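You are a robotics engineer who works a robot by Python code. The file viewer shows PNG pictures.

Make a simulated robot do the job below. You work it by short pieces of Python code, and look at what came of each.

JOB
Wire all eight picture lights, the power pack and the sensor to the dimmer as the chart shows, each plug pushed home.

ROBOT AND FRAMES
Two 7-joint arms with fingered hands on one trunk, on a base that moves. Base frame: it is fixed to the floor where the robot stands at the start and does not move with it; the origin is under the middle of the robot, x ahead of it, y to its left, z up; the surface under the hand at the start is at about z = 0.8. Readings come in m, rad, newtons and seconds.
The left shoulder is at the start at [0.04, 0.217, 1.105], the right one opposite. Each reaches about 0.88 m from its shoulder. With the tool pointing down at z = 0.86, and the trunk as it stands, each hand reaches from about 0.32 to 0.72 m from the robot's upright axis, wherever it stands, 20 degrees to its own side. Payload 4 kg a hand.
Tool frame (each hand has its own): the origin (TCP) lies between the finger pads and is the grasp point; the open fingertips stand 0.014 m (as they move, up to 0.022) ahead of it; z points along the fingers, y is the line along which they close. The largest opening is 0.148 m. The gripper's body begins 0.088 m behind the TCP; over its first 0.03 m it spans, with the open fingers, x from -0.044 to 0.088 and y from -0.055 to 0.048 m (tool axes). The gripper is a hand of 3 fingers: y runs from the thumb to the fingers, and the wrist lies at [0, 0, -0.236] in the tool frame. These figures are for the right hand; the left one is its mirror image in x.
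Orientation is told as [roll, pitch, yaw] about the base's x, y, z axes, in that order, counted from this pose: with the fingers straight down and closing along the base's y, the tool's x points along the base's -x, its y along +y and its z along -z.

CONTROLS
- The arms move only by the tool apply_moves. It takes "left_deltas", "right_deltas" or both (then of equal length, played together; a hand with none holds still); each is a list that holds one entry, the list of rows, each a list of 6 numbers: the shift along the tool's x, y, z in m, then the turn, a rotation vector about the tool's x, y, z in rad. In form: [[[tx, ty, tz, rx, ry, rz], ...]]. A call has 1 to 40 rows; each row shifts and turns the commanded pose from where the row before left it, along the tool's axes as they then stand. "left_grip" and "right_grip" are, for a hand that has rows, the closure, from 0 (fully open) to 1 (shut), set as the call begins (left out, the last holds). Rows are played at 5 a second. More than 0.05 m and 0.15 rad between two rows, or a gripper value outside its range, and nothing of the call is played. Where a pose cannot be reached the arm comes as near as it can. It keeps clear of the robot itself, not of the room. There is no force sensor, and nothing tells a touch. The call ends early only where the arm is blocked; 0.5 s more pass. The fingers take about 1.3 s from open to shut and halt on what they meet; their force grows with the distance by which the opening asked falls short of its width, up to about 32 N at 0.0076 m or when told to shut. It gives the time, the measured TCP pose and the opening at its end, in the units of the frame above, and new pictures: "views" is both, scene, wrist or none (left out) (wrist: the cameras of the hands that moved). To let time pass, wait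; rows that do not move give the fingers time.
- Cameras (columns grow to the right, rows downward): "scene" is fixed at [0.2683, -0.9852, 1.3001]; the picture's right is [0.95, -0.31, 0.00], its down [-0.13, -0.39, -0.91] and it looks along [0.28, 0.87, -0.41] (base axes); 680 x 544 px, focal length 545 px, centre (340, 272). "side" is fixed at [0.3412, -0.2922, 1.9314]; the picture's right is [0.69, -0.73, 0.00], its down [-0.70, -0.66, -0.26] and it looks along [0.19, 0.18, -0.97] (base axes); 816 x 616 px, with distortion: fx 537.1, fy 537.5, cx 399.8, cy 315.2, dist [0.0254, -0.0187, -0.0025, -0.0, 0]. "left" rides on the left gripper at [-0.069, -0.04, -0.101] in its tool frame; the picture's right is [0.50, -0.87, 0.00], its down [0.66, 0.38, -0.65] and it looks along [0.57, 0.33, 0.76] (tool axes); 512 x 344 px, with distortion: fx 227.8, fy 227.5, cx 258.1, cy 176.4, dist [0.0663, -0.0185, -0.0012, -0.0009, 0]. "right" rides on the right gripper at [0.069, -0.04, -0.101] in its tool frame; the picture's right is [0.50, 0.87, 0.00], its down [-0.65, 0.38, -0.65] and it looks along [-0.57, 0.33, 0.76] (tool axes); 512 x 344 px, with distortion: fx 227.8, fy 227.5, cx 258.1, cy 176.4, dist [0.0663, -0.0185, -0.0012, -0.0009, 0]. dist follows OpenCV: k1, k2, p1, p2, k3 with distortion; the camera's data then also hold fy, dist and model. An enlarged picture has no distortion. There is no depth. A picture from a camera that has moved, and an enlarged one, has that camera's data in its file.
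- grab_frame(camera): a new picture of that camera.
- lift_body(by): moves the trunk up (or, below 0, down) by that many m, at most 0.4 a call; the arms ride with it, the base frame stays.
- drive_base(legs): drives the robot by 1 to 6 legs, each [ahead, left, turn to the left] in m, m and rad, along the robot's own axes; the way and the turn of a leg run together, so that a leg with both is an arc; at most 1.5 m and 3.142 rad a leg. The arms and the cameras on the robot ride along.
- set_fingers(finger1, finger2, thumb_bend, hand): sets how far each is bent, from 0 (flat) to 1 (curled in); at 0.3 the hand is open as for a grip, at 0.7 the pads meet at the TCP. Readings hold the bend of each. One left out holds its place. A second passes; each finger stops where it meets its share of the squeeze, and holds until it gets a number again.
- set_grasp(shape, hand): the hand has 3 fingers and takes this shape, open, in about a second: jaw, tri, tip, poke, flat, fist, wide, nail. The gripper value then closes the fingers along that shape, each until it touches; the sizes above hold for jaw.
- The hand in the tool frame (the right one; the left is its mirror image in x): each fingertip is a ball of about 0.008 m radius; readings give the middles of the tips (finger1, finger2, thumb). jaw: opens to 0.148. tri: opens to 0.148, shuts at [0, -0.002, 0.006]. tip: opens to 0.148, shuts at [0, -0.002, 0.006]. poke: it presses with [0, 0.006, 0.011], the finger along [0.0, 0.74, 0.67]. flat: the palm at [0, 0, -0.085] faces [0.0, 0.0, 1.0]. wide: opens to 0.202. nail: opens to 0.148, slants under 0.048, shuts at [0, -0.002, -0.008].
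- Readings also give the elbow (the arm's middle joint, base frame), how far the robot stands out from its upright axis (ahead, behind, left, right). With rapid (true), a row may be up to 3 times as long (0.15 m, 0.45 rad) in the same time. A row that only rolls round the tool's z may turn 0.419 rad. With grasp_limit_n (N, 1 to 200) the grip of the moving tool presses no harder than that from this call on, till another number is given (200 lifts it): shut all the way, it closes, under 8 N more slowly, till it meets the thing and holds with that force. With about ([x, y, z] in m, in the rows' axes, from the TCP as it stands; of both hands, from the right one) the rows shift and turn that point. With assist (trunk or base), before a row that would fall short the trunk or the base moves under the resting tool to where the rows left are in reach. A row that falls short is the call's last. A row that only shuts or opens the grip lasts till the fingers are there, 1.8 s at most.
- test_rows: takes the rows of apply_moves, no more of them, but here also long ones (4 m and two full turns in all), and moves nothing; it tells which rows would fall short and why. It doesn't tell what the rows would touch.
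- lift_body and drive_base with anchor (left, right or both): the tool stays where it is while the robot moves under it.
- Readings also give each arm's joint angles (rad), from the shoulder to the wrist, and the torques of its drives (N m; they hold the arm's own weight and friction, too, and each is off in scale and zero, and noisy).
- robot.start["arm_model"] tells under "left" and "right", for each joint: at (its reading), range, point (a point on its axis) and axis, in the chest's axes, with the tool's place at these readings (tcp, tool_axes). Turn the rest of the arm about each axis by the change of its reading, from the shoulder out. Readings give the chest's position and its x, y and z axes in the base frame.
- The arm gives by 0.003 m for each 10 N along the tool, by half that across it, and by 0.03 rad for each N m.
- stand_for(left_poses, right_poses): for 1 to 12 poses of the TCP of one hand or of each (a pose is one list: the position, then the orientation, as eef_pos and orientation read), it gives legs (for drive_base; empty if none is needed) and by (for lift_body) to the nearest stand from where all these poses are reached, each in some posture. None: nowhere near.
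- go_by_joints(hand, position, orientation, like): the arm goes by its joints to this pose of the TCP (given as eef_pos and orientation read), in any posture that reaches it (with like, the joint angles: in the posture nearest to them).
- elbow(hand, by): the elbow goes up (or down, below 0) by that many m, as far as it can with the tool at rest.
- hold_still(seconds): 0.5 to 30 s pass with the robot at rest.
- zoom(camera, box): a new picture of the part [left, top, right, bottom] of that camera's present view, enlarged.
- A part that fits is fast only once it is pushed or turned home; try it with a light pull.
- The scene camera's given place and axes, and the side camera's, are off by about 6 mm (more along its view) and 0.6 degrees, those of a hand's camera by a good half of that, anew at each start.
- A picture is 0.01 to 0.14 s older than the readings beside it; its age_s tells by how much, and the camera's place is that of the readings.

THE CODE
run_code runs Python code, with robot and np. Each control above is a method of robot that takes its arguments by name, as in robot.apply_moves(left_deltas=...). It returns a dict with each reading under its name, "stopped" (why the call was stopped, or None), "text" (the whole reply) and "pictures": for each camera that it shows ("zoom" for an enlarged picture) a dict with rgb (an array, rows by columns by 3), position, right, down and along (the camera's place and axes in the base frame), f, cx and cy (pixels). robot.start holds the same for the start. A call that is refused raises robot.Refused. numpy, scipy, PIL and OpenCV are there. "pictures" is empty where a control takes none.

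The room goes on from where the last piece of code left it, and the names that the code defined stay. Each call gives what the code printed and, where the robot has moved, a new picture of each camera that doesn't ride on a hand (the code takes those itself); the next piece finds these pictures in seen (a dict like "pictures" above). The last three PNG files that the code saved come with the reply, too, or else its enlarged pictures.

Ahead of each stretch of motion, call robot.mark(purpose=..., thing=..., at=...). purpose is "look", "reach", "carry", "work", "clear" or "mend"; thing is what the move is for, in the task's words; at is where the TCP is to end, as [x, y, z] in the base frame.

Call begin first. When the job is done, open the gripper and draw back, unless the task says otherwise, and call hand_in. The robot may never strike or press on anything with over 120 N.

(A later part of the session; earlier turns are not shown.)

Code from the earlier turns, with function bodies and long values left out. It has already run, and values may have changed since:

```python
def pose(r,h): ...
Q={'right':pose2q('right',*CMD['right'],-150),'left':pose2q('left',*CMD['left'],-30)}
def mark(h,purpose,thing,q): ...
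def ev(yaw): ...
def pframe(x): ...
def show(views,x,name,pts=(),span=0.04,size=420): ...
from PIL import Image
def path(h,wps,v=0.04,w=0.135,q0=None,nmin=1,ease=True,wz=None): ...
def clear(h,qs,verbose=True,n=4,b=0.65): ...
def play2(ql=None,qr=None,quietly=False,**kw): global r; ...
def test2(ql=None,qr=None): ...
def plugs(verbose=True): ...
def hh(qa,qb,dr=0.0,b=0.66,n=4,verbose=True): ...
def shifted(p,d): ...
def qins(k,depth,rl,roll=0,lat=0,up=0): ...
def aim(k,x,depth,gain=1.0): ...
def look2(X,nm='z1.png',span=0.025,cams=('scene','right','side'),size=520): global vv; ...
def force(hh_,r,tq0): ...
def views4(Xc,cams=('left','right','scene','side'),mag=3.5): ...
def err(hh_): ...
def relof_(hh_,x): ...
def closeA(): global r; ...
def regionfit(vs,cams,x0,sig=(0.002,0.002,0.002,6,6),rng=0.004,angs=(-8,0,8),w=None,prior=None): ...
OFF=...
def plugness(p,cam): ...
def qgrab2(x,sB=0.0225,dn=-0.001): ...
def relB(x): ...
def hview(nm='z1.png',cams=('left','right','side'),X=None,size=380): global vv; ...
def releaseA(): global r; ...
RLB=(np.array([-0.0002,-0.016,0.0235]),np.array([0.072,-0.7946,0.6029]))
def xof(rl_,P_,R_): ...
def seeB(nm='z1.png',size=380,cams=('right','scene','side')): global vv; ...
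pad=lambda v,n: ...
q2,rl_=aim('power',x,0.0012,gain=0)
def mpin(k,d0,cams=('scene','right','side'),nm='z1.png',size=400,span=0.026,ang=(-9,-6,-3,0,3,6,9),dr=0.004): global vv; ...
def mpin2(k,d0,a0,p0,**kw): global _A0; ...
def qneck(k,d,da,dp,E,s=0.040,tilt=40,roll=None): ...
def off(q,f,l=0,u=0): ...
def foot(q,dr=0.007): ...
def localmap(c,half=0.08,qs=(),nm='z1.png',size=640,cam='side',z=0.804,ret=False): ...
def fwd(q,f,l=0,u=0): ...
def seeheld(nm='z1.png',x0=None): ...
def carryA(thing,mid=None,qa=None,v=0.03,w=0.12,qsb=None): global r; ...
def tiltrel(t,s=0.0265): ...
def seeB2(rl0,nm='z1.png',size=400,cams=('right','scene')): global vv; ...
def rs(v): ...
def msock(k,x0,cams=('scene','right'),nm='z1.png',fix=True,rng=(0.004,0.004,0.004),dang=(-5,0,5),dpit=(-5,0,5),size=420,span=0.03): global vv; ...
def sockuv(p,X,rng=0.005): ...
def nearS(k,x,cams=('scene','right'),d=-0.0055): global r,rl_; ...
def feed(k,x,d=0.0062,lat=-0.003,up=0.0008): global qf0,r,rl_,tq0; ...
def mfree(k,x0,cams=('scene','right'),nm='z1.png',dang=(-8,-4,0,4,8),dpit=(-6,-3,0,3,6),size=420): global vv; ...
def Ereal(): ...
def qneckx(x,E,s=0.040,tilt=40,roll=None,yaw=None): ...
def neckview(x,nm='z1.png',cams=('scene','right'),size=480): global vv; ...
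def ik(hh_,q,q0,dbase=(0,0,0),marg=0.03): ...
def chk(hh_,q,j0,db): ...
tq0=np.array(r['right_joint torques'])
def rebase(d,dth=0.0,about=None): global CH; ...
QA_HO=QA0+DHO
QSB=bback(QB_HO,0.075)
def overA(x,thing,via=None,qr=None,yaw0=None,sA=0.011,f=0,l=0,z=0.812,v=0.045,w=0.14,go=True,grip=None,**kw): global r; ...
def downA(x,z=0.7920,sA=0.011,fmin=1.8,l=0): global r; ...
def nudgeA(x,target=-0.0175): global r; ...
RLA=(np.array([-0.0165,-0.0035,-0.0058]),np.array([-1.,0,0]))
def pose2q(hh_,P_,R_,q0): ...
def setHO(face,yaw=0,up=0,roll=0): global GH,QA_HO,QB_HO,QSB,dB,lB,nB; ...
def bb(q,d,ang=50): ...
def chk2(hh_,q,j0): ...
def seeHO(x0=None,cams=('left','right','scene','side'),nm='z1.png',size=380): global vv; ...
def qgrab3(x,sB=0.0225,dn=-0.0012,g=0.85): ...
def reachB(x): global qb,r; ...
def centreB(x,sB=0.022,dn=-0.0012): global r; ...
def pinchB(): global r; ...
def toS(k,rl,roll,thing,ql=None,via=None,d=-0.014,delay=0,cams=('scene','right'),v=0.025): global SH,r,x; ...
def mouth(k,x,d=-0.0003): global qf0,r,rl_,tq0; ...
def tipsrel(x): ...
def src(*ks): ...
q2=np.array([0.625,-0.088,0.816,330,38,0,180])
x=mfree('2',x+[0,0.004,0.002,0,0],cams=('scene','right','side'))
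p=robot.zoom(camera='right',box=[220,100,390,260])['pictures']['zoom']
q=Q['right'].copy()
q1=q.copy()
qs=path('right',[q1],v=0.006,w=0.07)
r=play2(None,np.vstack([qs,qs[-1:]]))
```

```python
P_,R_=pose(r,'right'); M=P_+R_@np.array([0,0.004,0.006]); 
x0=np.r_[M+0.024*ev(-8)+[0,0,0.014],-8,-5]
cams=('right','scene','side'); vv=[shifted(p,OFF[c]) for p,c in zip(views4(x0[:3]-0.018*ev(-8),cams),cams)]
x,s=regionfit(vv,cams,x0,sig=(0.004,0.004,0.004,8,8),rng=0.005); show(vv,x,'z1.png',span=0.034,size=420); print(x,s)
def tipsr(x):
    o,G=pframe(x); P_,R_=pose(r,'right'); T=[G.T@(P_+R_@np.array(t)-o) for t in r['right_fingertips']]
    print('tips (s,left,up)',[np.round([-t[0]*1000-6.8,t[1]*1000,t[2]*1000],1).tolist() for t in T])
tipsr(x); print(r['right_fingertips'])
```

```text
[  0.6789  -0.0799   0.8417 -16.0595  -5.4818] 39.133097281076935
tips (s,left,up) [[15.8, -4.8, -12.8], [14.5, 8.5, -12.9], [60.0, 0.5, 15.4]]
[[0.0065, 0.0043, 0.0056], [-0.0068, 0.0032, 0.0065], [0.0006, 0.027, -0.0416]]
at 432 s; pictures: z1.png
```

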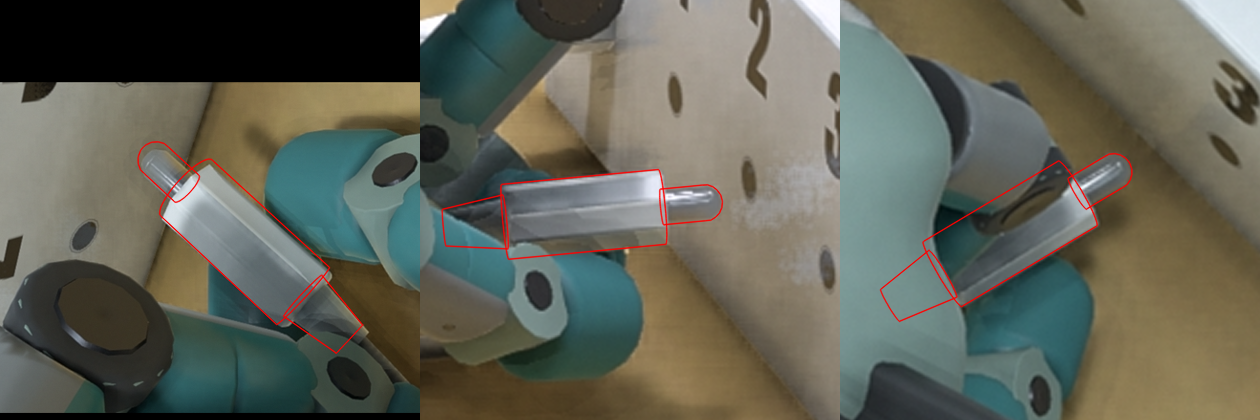

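```python
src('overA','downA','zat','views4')
q2=np.array([0.610,-0.103,0.812,315,36,0,180]); q1=np.array([0.635,-0.088,0.822,332,37,0,180])
qs=path('right',[q1,q2],v=0.010,w=0.07); clear('right',qs); t=test2(None,qs); print(t[:300])
if 'every row' in t:
    mark('right','mend','plug that slipped in the pinch',q2)
    r=play2(None,np.vstack([qs,qs[-1:]]))
    look2(Q['right'][:3]+[0.004,0,0.008],span=0.045)
```

```text
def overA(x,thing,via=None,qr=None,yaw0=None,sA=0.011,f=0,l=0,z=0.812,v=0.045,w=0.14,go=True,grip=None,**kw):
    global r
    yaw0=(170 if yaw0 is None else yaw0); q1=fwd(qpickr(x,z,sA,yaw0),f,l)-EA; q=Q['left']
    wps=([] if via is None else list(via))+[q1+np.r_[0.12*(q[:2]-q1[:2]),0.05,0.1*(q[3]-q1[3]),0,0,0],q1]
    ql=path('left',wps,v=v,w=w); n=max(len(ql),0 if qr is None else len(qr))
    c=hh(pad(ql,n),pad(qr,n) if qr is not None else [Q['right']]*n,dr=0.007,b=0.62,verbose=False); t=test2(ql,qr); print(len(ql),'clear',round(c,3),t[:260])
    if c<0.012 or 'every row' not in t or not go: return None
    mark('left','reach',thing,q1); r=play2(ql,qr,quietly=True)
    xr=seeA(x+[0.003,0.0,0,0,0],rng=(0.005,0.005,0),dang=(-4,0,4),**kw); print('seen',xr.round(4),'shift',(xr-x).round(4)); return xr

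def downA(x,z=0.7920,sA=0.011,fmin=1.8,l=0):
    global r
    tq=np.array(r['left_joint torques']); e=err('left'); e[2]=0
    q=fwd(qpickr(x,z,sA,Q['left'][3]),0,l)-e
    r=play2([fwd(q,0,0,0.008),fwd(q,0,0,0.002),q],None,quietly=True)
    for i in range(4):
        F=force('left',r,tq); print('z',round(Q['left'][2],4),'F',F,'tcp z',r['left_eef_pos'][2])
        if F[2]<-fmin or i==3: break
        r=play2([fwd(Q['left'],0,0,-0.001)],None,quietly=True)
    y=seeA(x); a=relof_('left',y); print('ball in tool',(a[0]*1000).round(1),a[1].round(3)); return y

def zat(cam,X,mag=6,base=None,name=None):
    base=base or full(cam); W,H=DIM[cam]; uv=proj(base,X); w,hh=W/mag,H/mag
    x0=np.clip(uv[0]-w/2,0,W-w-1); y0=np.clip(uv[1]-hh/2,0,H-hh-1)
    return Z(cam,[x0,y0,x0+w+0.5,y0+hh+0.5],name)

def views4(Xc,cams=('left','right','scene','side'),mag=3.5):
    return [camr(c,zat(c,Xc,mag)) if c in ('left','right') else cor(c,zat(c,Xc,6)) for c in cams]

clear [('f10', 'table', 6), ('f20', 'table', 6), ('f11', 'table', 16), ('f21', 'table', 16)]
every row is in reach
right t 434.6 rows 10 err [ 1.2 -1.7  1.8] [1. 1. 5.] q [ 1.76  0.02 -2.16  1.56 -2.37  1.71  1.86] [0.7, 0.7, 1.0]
at 435 s; pictures: scene, side, z1.png
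```

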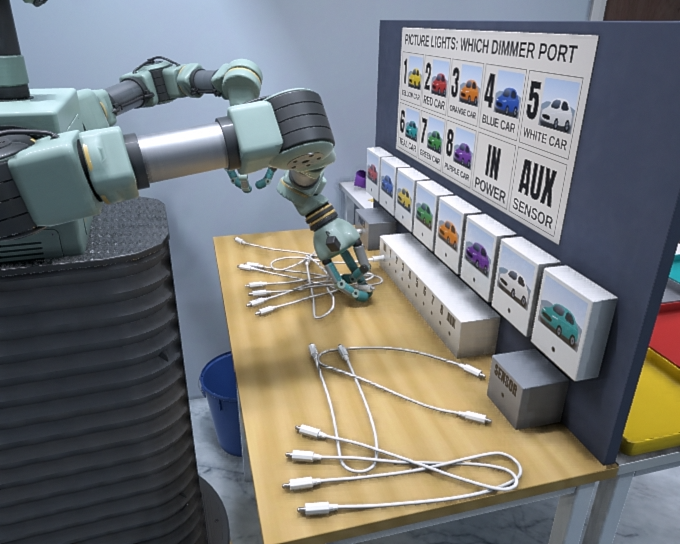

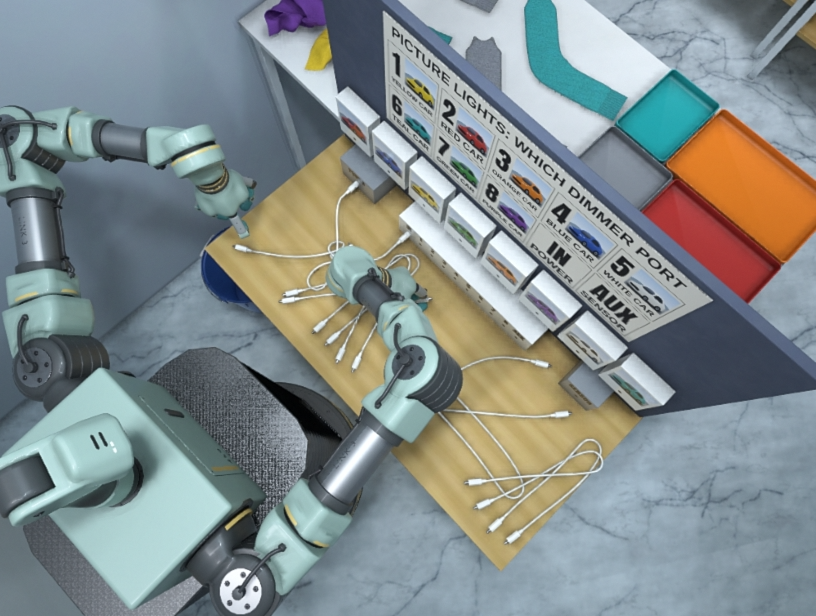

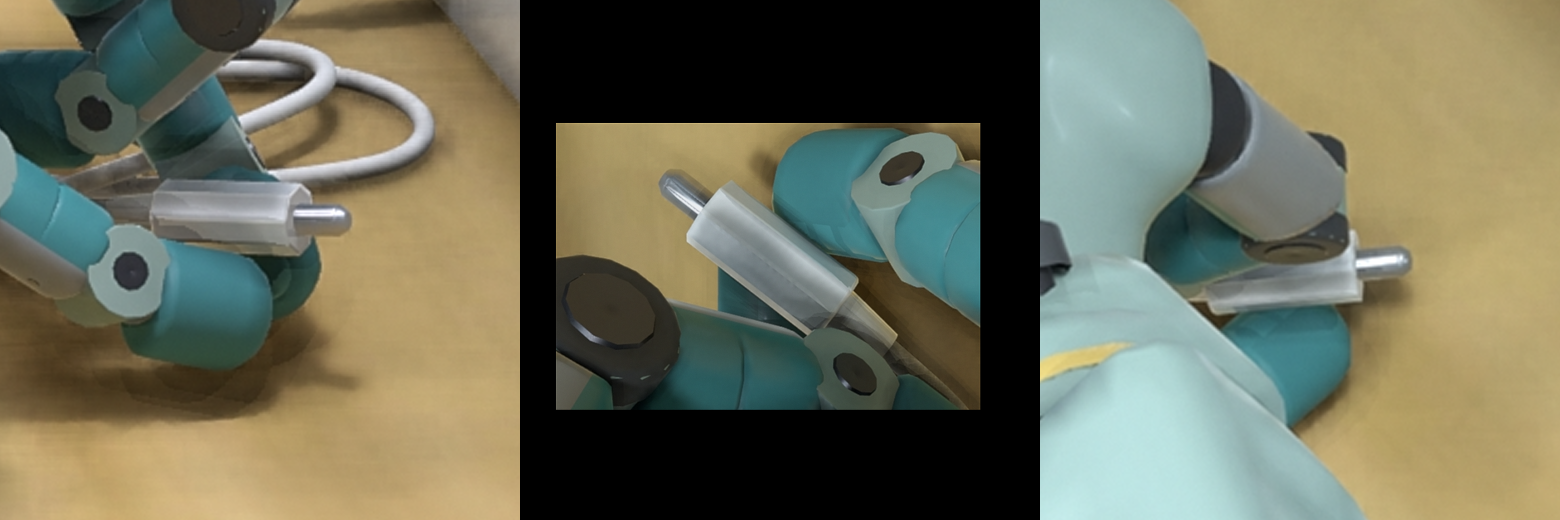

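```python
r=robot.set_fingers(finger1=0.666,finger2=0.666,hand='right'); print(r['right_fingertips'])
P_,R_=pose(r,'right'); M=P_+R_@np.array([0,0.007,0.006]); 
x0=np.r_[M+0.024*ev(-42)+[0,0,0.006],-42,-3]
cams=('right','scene','side'); vv=[shifted(p,OFF[c]) for p,c in zip(views4(x0[:3]-0.018*ev(-42),cams),cams)]
x,s=regionfit(vv,cams,x0,sig=(0.004,0.004,0.004,8,8),rng=0.006); show(vv,x,'z1.png',span=0.034,size=420); print(x,s); tipsr(x)
```

```text
[[0.0124, 0.0079, 0.0059], [-0.0128, 0.0087, 0.0056], [0.0006, 0.0282, -0.0377]]
[  0.622   -0.1147   0.8238 -35.2603  -8.3023] 84.28933121187762
tips (s,left,up) [[11.6, -10.1, -7.7], [8.1, 14.8, -8.4], [47.2, 8.8, 21.1]]
at 436 s; pictures: scene, side, z1.png
```

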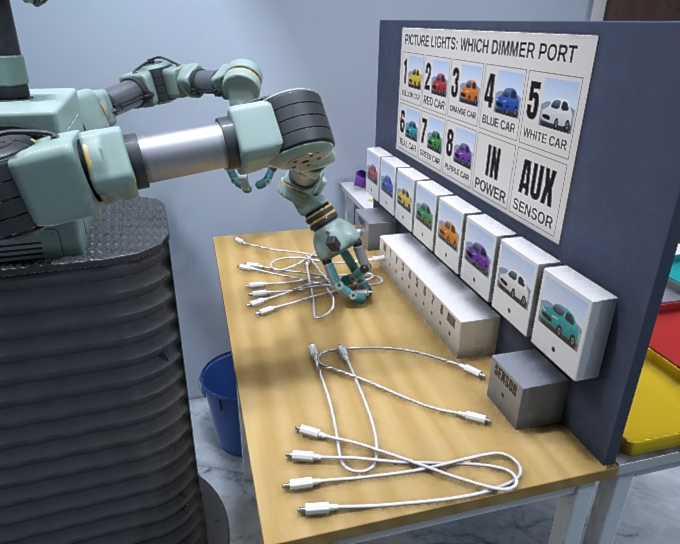

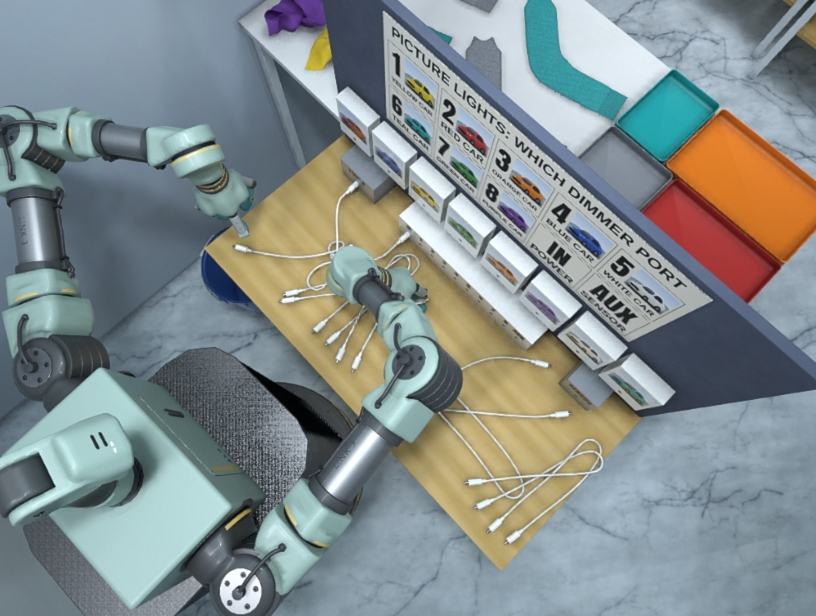

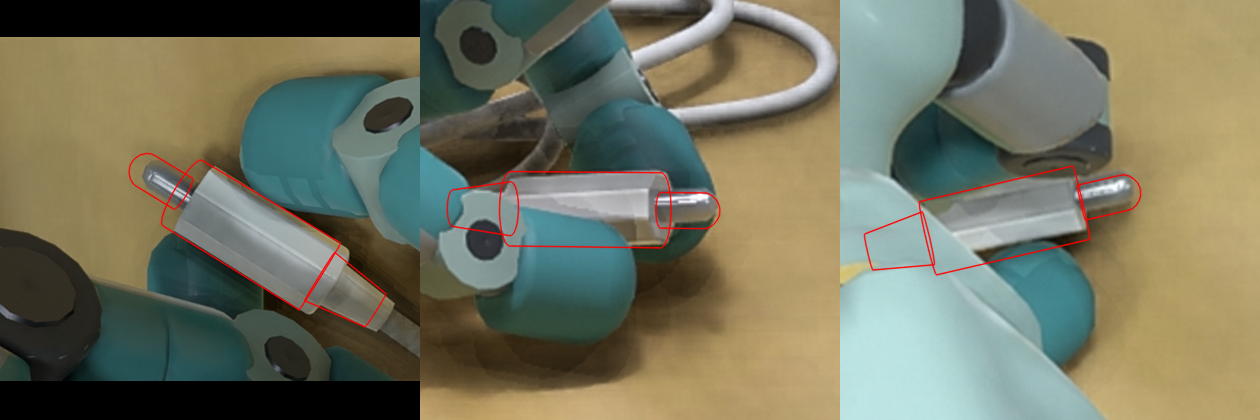

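```python
mark('right','clear','plug laid on the free patch',QSB)
r=robot.set_fingers(finger1=0.615,finger2=0.615,hand='right'); print(r['right_fingertips'])
q=Q['right'].copy(); print(QSB,QA_HO)
qr=path('right',[q+[-0.004,0.004,0.035,0,0,0,0],np.r_[0.57,-0.11,0.95,345,40,30,180],QSB],v=0.04,w=0.13)
ql=path('left',[np.r_[0.50,0.17,0.93,130,0,0,0]],nmin=len(qr))
n=max(len(ql),len(qr)); print(len(ql),len(qr),hh(pad(ql,n),pad(qr,n),dr=0.007,b=0.62,verbose=False)); t=test2(ql,qr); print(t[:200])
if 'every row' in t:
    r=play2(ql,qr,quietly=True); PL=plugs(); localmap((0.60,-0.10),0.09)
```

```text
[[0.0209, 0.0127, 0.0061], [-0.0205, 0.0118, 0.0062], [0.0006, 0.0282, -0.0377]]
[  0.5246  -0.0408   1.0502 360.      40.      54.     180.    ] [  0.5913  -0.0011   1.0065  90.     -45.       0.       0.    ]
12 12 0.03
every row is in reach
0 [0.4153 0.2899] 116.3
1 [0.3314 0.128 ] -10.7
2 [0.4126 0.1271] 148.0
3 [0.3971 0.1217] 142.6
4 [0.5971 0.1094] 73.2
5 [0.7135 0.0271] -2.2
6 [0.3983 0.0199] 177.5
7 [ 0.3986 -0.019 ] 177.1
8 [ 0.3879 -0.0633] -159.2
9 [ 0.6161 -0.1127] -38.4
10 [ 0.5099 -0.2496] 88.1
11 [ 0.6933 -0.3972] -61.9
12 [ 0.4255 -0.417 ] -5.6
13 [ 0.646  -0.4892] -40.1
at 440 s; pictures: scene, side, z1.png
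```

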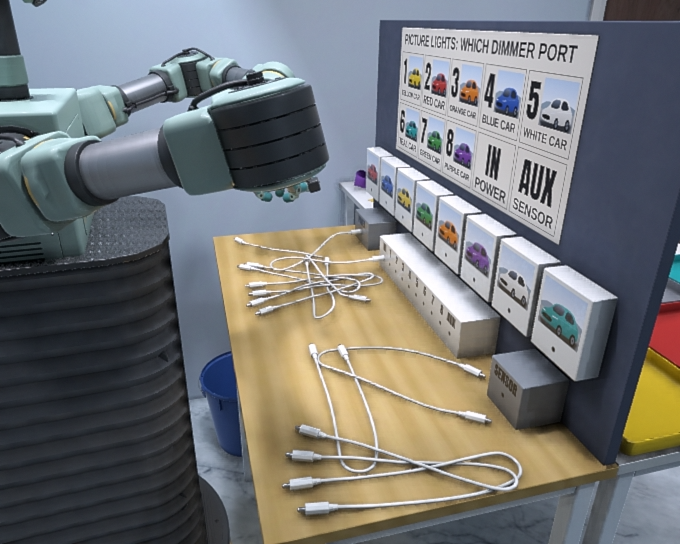

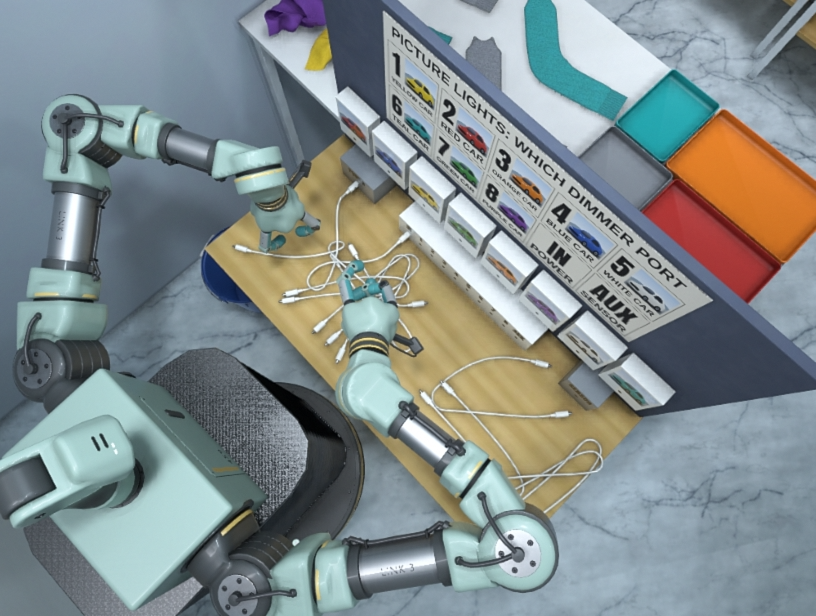

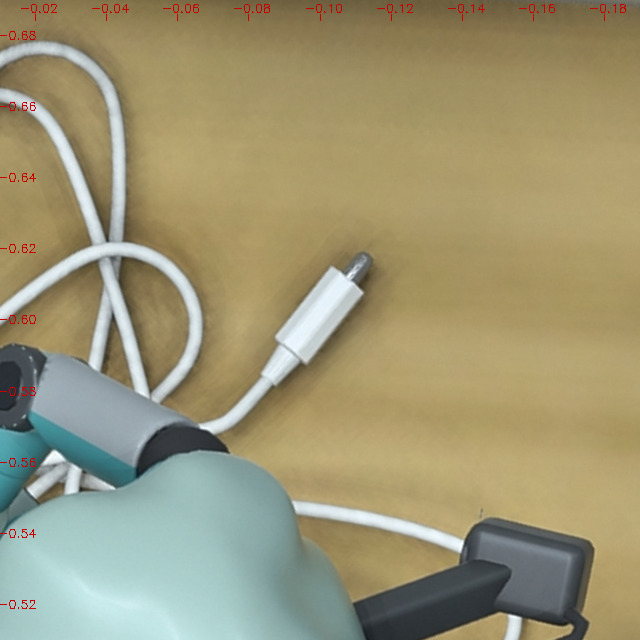

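```python
x=PL[9].copy()
QW=np.array([0.47,-0.21,1.05,360,40,50,180.])
qr=path('right',[QW],v=0.04)
xr=overA(x,'plug B2 on the table',via=[np.r_[0.54,0.06,0.90,100,0,0,0]],qr=qr,yaw0=60,v=0.035)
```

```text
12 clear 0.03 every row is in reach
seen [  0.6193  -0.1145   0.8067 -38.3117  -0.0123] shift [ 0.0032 -0.0017 -0.      0.0894 -0.0112]
at 443 s; pictures: scene, side, z1.png
```

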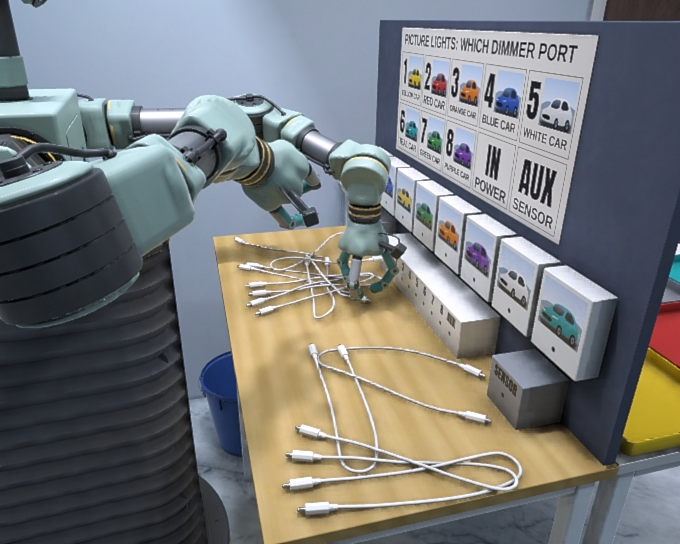

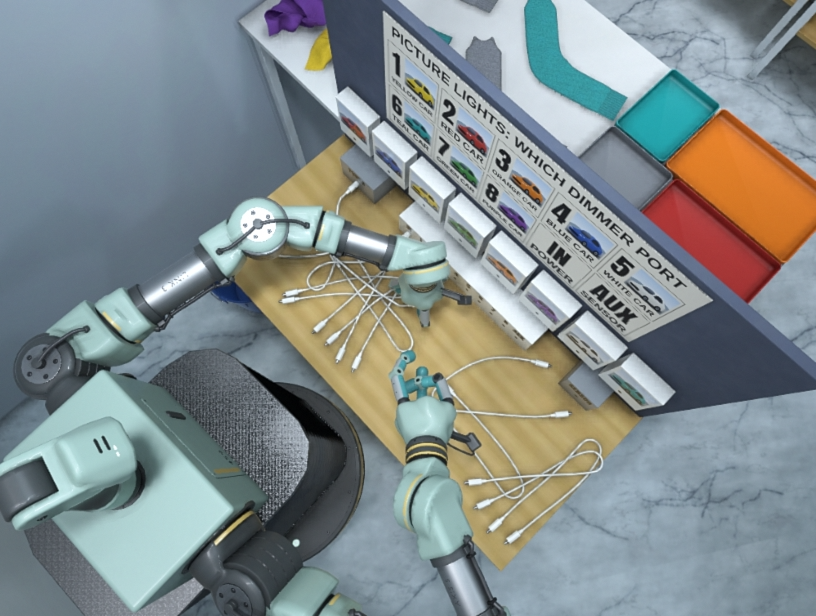

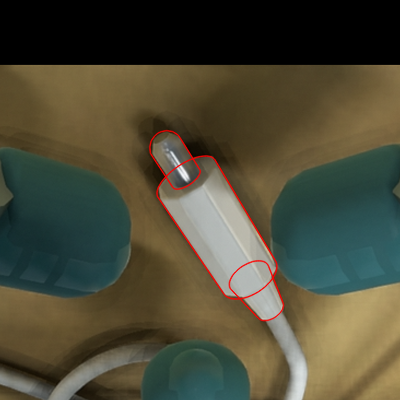

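```python
xr=downA(xr); xr=nudgeA(xr); a=relof_('left',xr)
if -0.0192<a[0][0]<-0.015:
    os_=Image.open('z1.png').copy(); os_.save('z2.png'); rlA=closeA()
```

```text
z 0.792 F [-0.3  0.9  0.8] tcp z 0.8006
z 0.791 F [-0.  -0.7 -3.5] tcp z 0.8002
ball in tool [-18.6  -5.8  -6.5] [-1.    -0.002 -0.002]
ball in tool [-17.5  -3.6  -6.6]
447.1 [[-0.0121, 0.0078, -0.0094], [0.0132, 0.0093, -0.0089], [-0.0001, -0.0175, -0.0095]]
held: score 32 ball [-13.4  -1.8  -5.7] yaw 5.9 pitch -3.7 [[-0.0107, 0.008, -0.0088], [0.011, 0.0066, -0.0097], [-0.001, -0.0166, -0.008]]
at 449 s; pictures: scene, side, z2.png, z1.png
```

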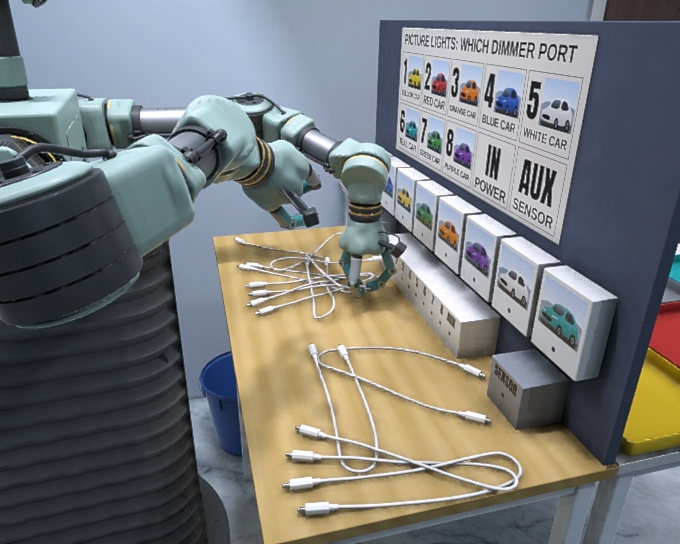

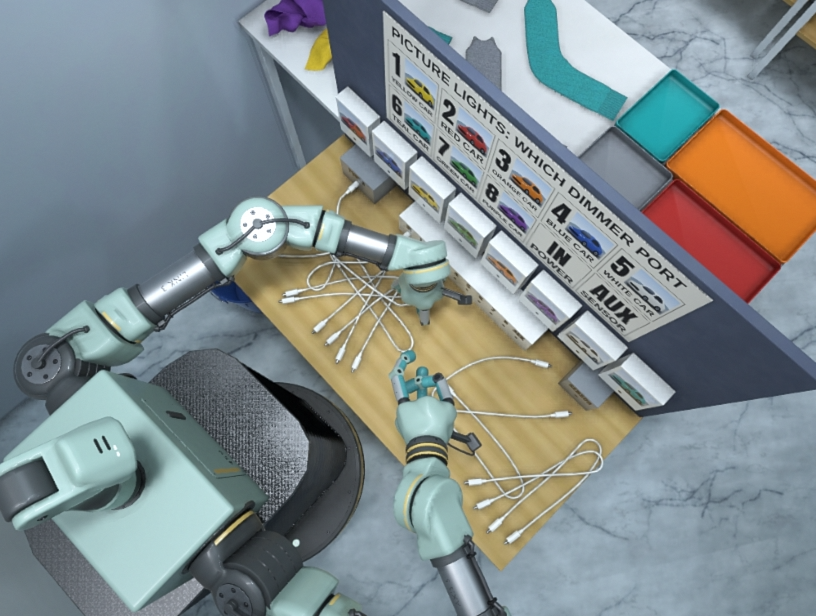

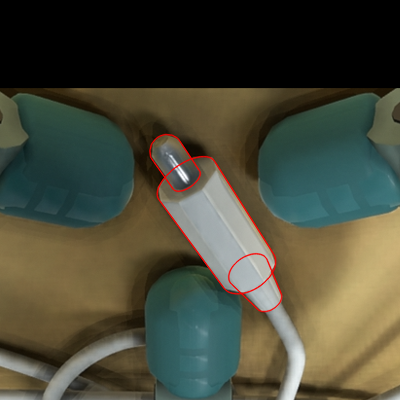

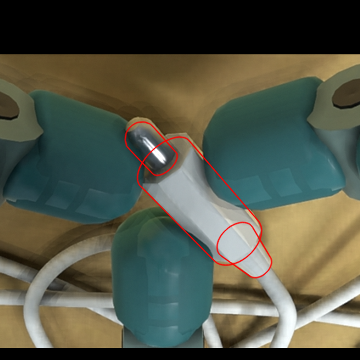

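```python
print(RLA, RLB)
ok=carryA('plug B2 to the handover',mid=np.r_[0.605,-0.03,0.96,78,-22,0,0])
if ok: xB=seeHO()
```

```text
(array([-0.0165, -0.0035, -0.0058]), array([-1.,  0.,  0.])) (array([-0.0002, -0.016 ,  0.0235]), array([ 0.072 , -0.7946,  0.6029]))
12 clear 0.03 every row is in reach
452.7 [[-0.0109, 0.0073, -0.0091], [0.011, 0.0066, -0.0097], [-0.001, -0.0166, -0.008]]
plug [0.6055 0.0011 1.025  5.2827 0.7439] score 121 in left [-15.4  -2.8  -6.8] [-1.    0.08 -0.06]
at 453 s; pictures: scene, side, z1.png
```

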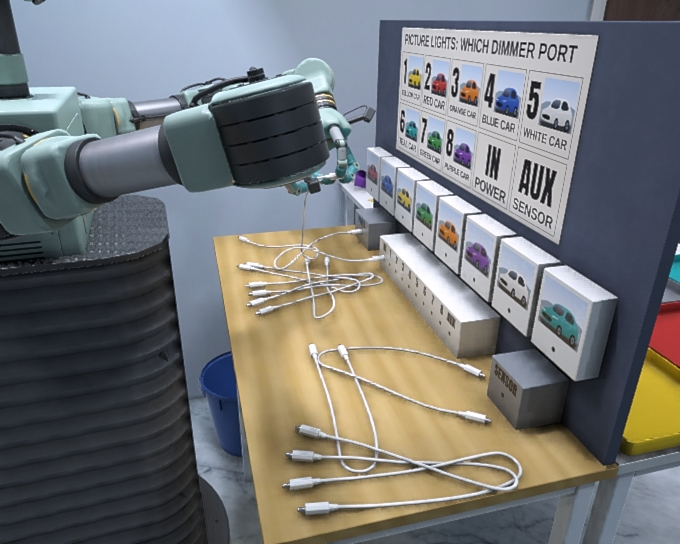

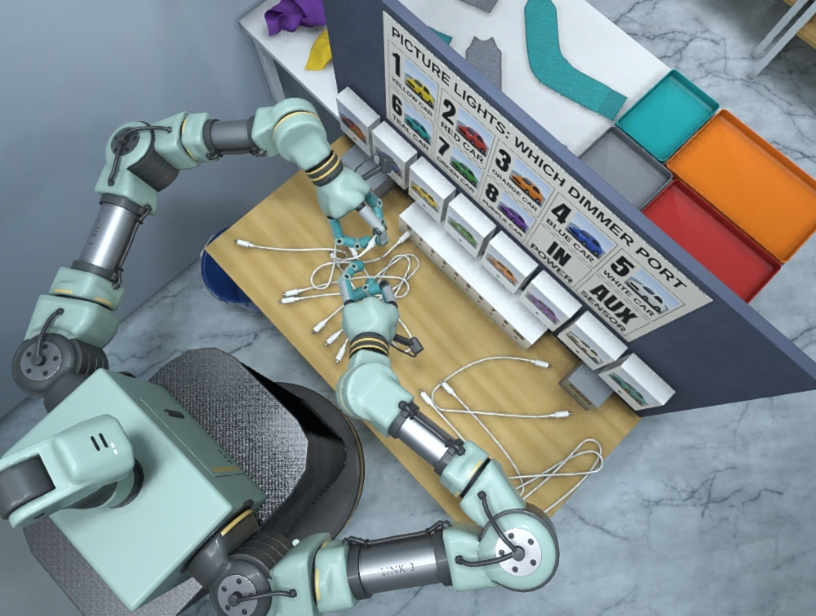

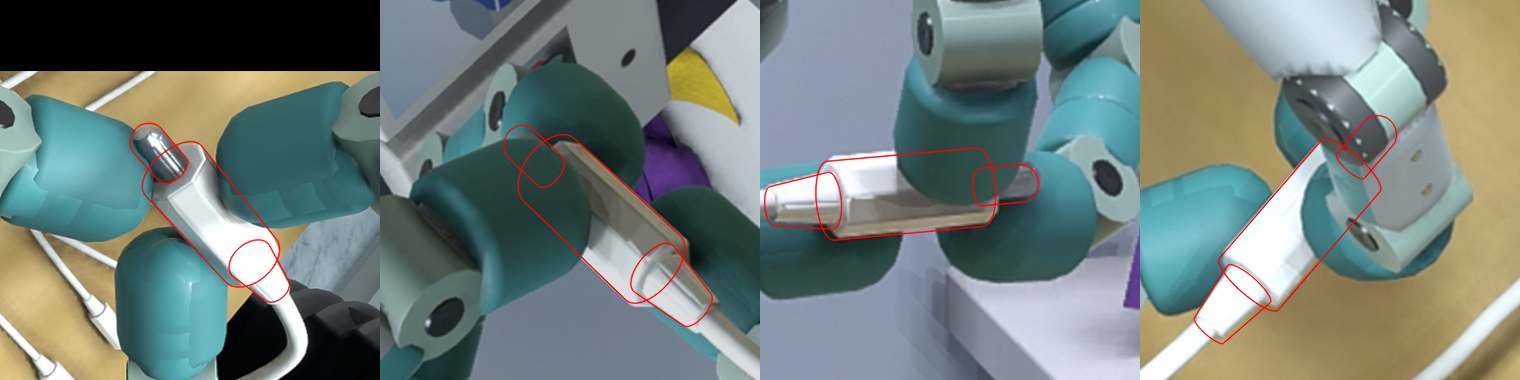

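```python
xB=reachB(xB); print(err('right')*1000)
```

```text
[(('frT', 'fT-1'), np.float64(1.1)), (('frT', 'fT1'), np.float64(2.3)), (('fr0', 'fT-1'), np.float64(2.7)), (('fr0', 'fT1'), np.float64(4.2))]
[  0.576  -0.001   1.025 363.611  42.921  53.946 180.   ] every row is in reach
plug [ 0.6041  0.001   1.0249  7.5651 -1.1089] score 96 in left [-14.1  -2.6  -6.9] [-0.99  0.08 -0.11]
pinch point: sB, n, lateral mm [20.  -0.7  2.4]
[ 1.1687 -0.7113  4.2729  0.      0.      0.      0.    ]
at 454 s; pictures: scene, side, z1.png
```

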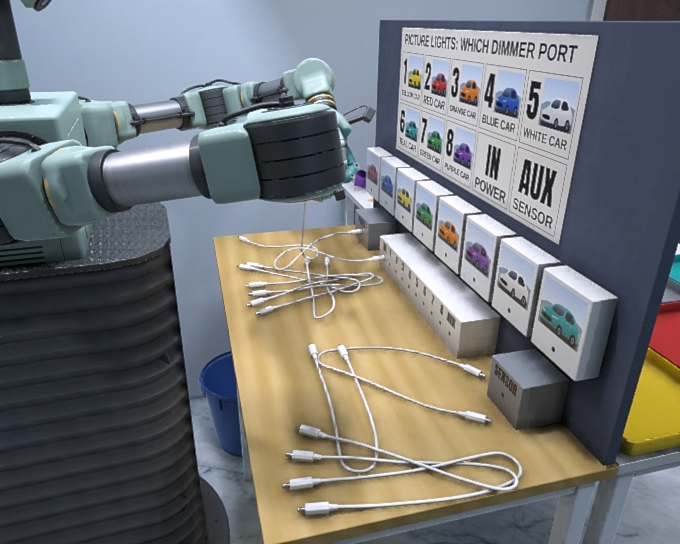

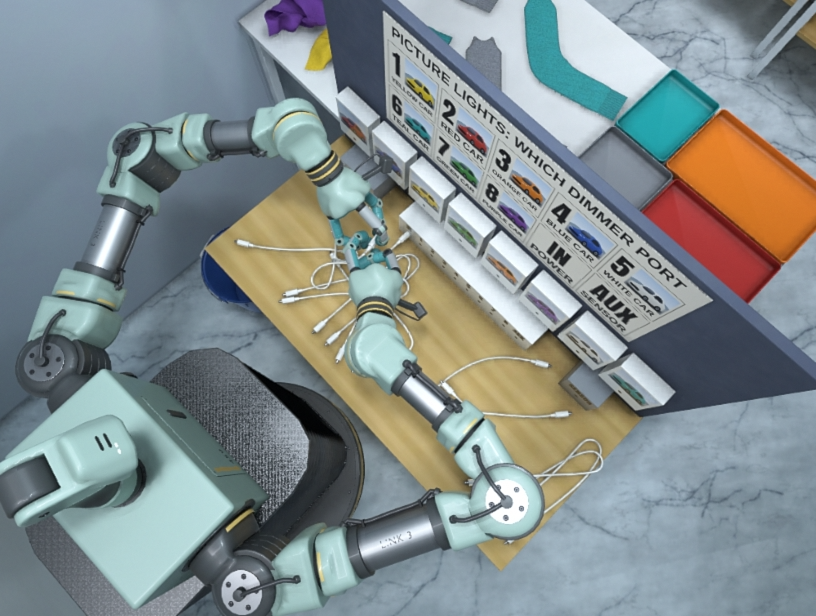

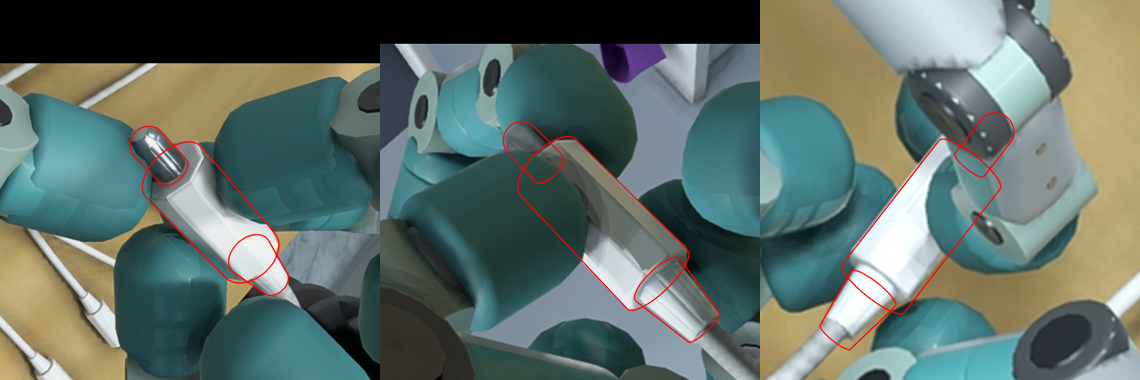

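```python
if pinchB():
    releaseA(); rl=seeB()
    G_=np.array(r['right_fingertips'][:2]).mean(0); d=G_-rl[0]; a=rl[1]; nn=np.array([0,-a[2],a[1]]); nn/=np.linalg.norm(nn); print('s',(-d@a-0.0068)*1000,'n',d@nn*1000)
```

```text
[0.66, 0.67, 1.0] [[0.0118, 0.0048, 0.0078], [-0.012, 0.0045, 0.0081]] sep 0.0238
459.1 [[0.0126, 0.0041, 0.0087], [-0.012, 0.0045, 0.0081]]
score 65 52 in pinch [ -0.2 -19.8  17.4] [-0.075 -0.898  0.433] tilt 25.7
s 18.736252663598904 n -2.363160839867392
at 459 s; pictures: scene, side, z1.png
```

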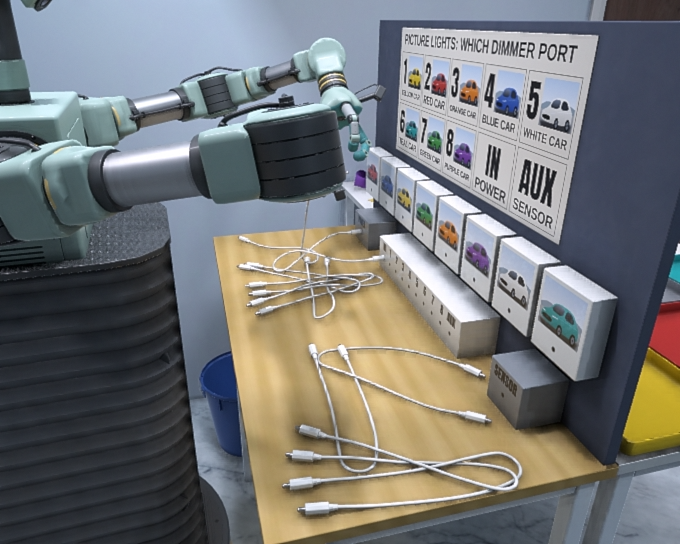

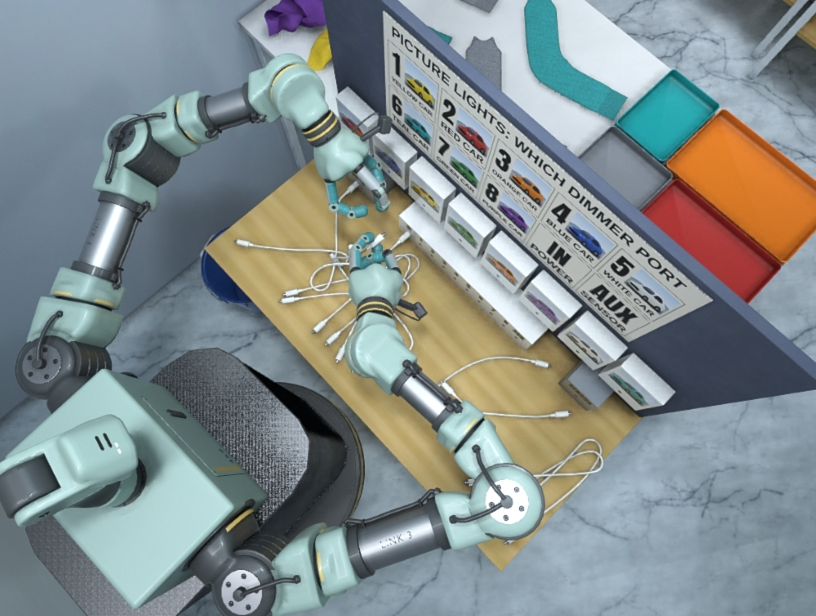

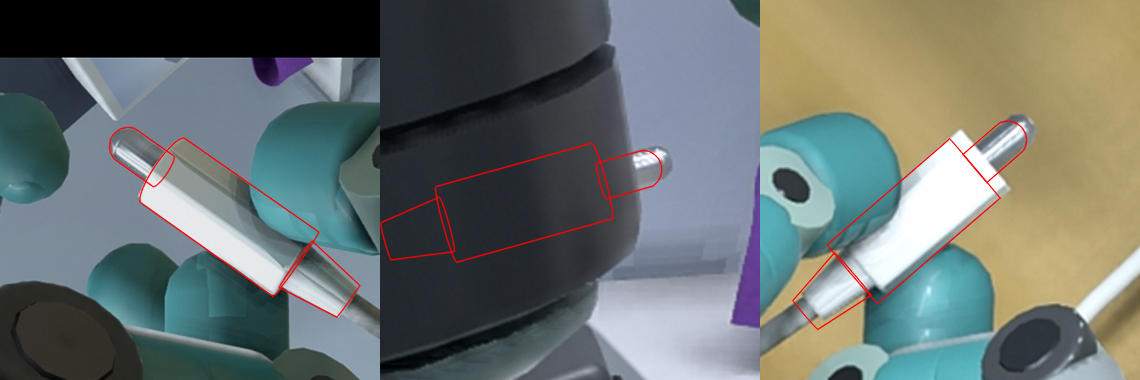

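```python
ql=path('left',[np.r_[0.56,0.12,1.03,115,-30,0,0],np.r_[0.44,0.26,0.90,195,0,0,0]],v=0.035,w=0.13)
print(qins('2',0.003,rl,8).round(3)); clear('right',[qins('2',0.003,rl,8)])
x=toS('2',rl,8,'plug B2 to dimmer port 2',ql=ql,delay=2)
```

```text
[  0.67   -0.048   0.829 352.668  25.133   8.    180.   ]
clear [('thumbk', 'dimmer', 11), ('f10', 'table', 22), ('f20', 'dimmer', 23), ('f10', 'dimmer', 27)]
clear [('f10', 'table', 20), ('thumbk', 'dimmer', 22)]
14 hands 0.03 every row is in reach
463.4 [[0.0118, 0.0035, 0.0069], [-0.012, 0.0045, 0.0081]]
scene shift [ 0.2 -0.1 -0.1] ; right shift [ 1.4 -0.9 -0.6] ; ball (depth,left,up) [-12.6  -2.7  -0.1] yaw err -3.9 pitch 0.1
at 463 s; pictures: scene, side, z1.png
```

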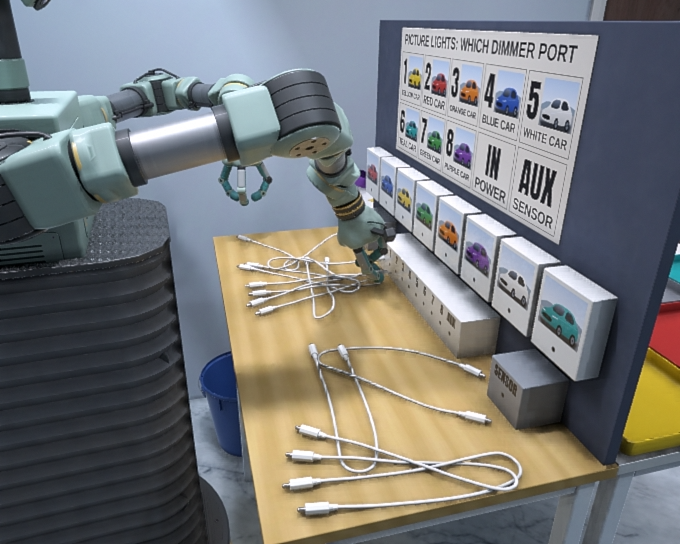

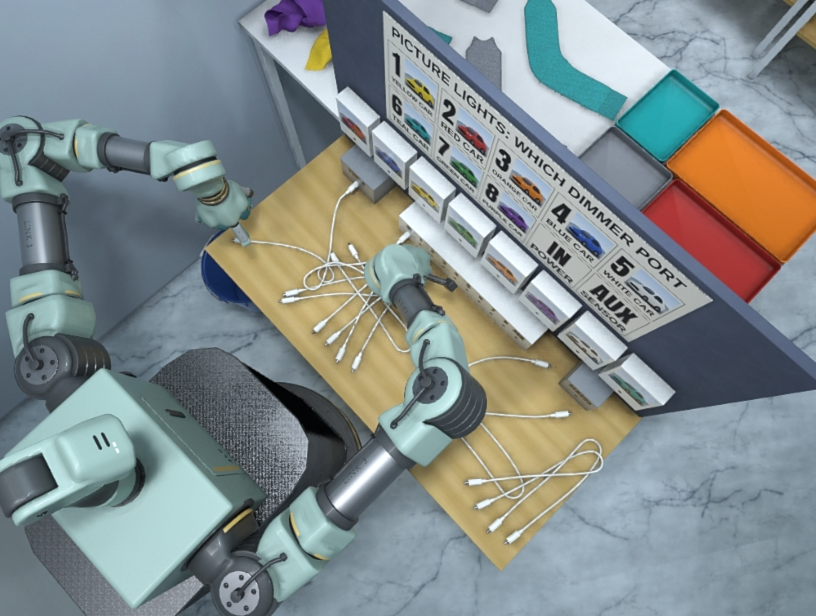

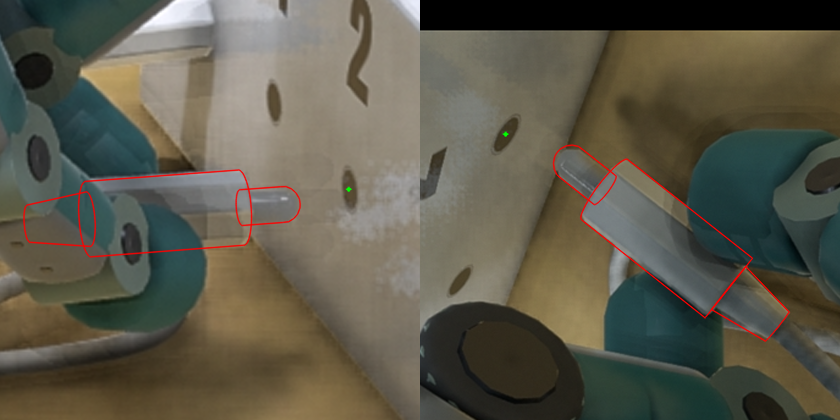

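```python
mark('right','work','plug B2 into dimmer port 2',aim('2',x,0.002)[0])
x=nearS('2',x); tipsrel(x)
```

```text
clear [('thumbk', 'dimmer', 11), ('f10', 'table', 22)]
ball (depth,left,up) [-5.7  0.3 -0.8] yaw err 2.6 pitch 4.8
tips in plug frame (s from face, left, up) [[19.9, -9.5, -2.8], [19.2, 14.2, -0.9], [64.4, -0.7, 26.2]]
at 465 s; pictures: scene, side, z1.png
```

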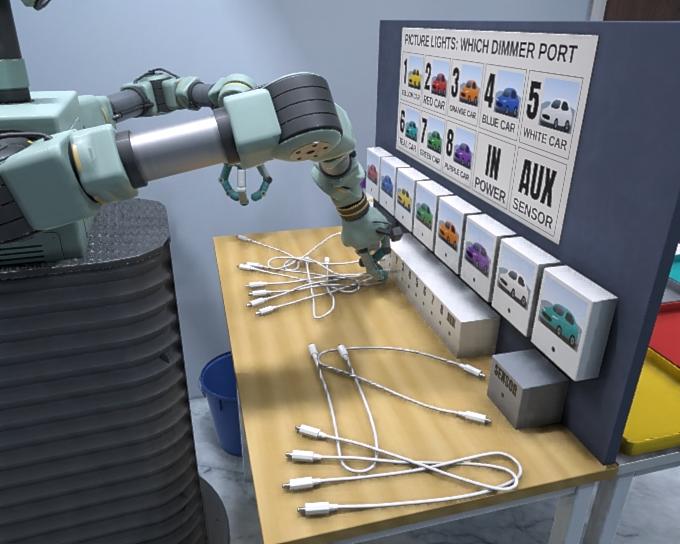

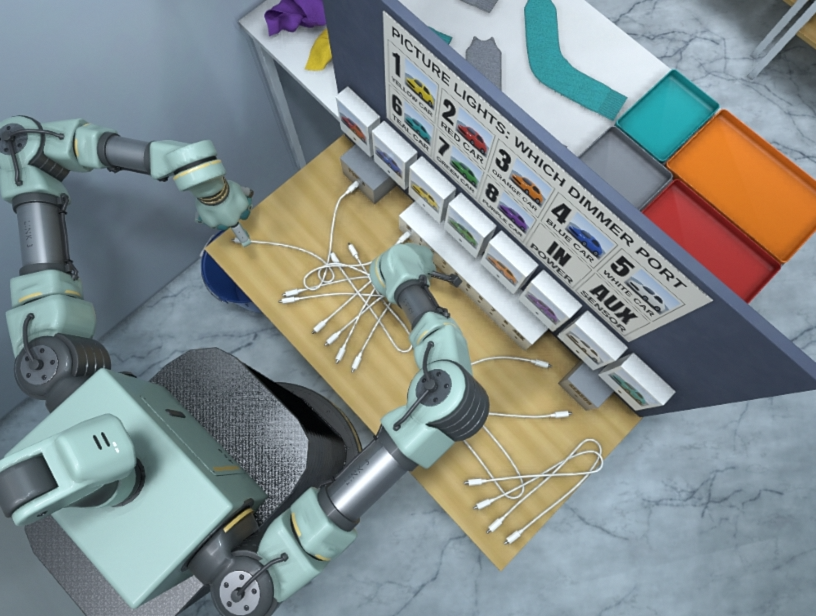

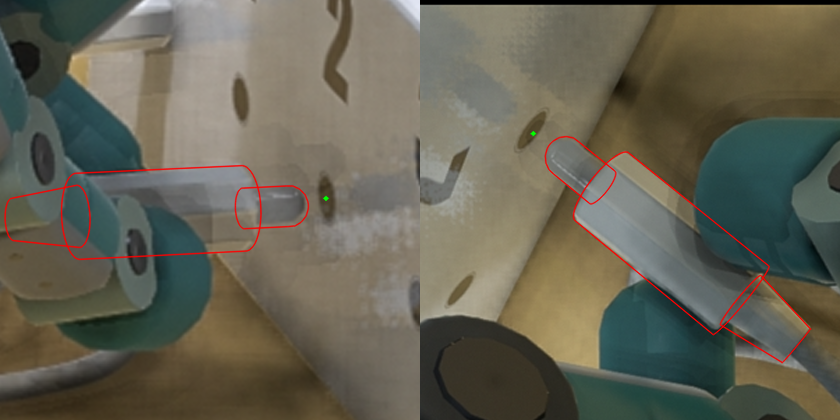

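```python
def feed2(k,x,d=0.0058,lat=-0.002,up=-0.0005,gain=0.6):
    global r,tq0,rl_,qf0
    qf0,rl_=aim(k,x,0,gain=gain)
    r=play2(None,[off(qf0,-0.0045),off(qf0,-0.003)],quietly=True); tq0=np.array(r['right_joint torques'])
    qs=[off(qf0,-0.001),off(qf0,0.0012,0.3*lat,0.3*up),off(qf0,0.0036,0.65*lat,0.65*up),off(qf0,d,lat,up),off(qf0,d,lat,up)]
    r=play2(None,qs,quietly=True); print(r['right_fingertips'][:2],'F',force('right',r,tq0))
feed2('2',x)
x=mpin('2',0.001,cams=('scene','right')); 
```

```text
[[0.0126, 0.0061, 0.0072], [-0.012, 0.0064, 0.0087]] F [ 4.4 -0.6  0.5]
depth -1.2 mm (home 6.8) yaw err 4.6 pitch -1.3
at 467 s; pictures: scene, side, z1.png
```

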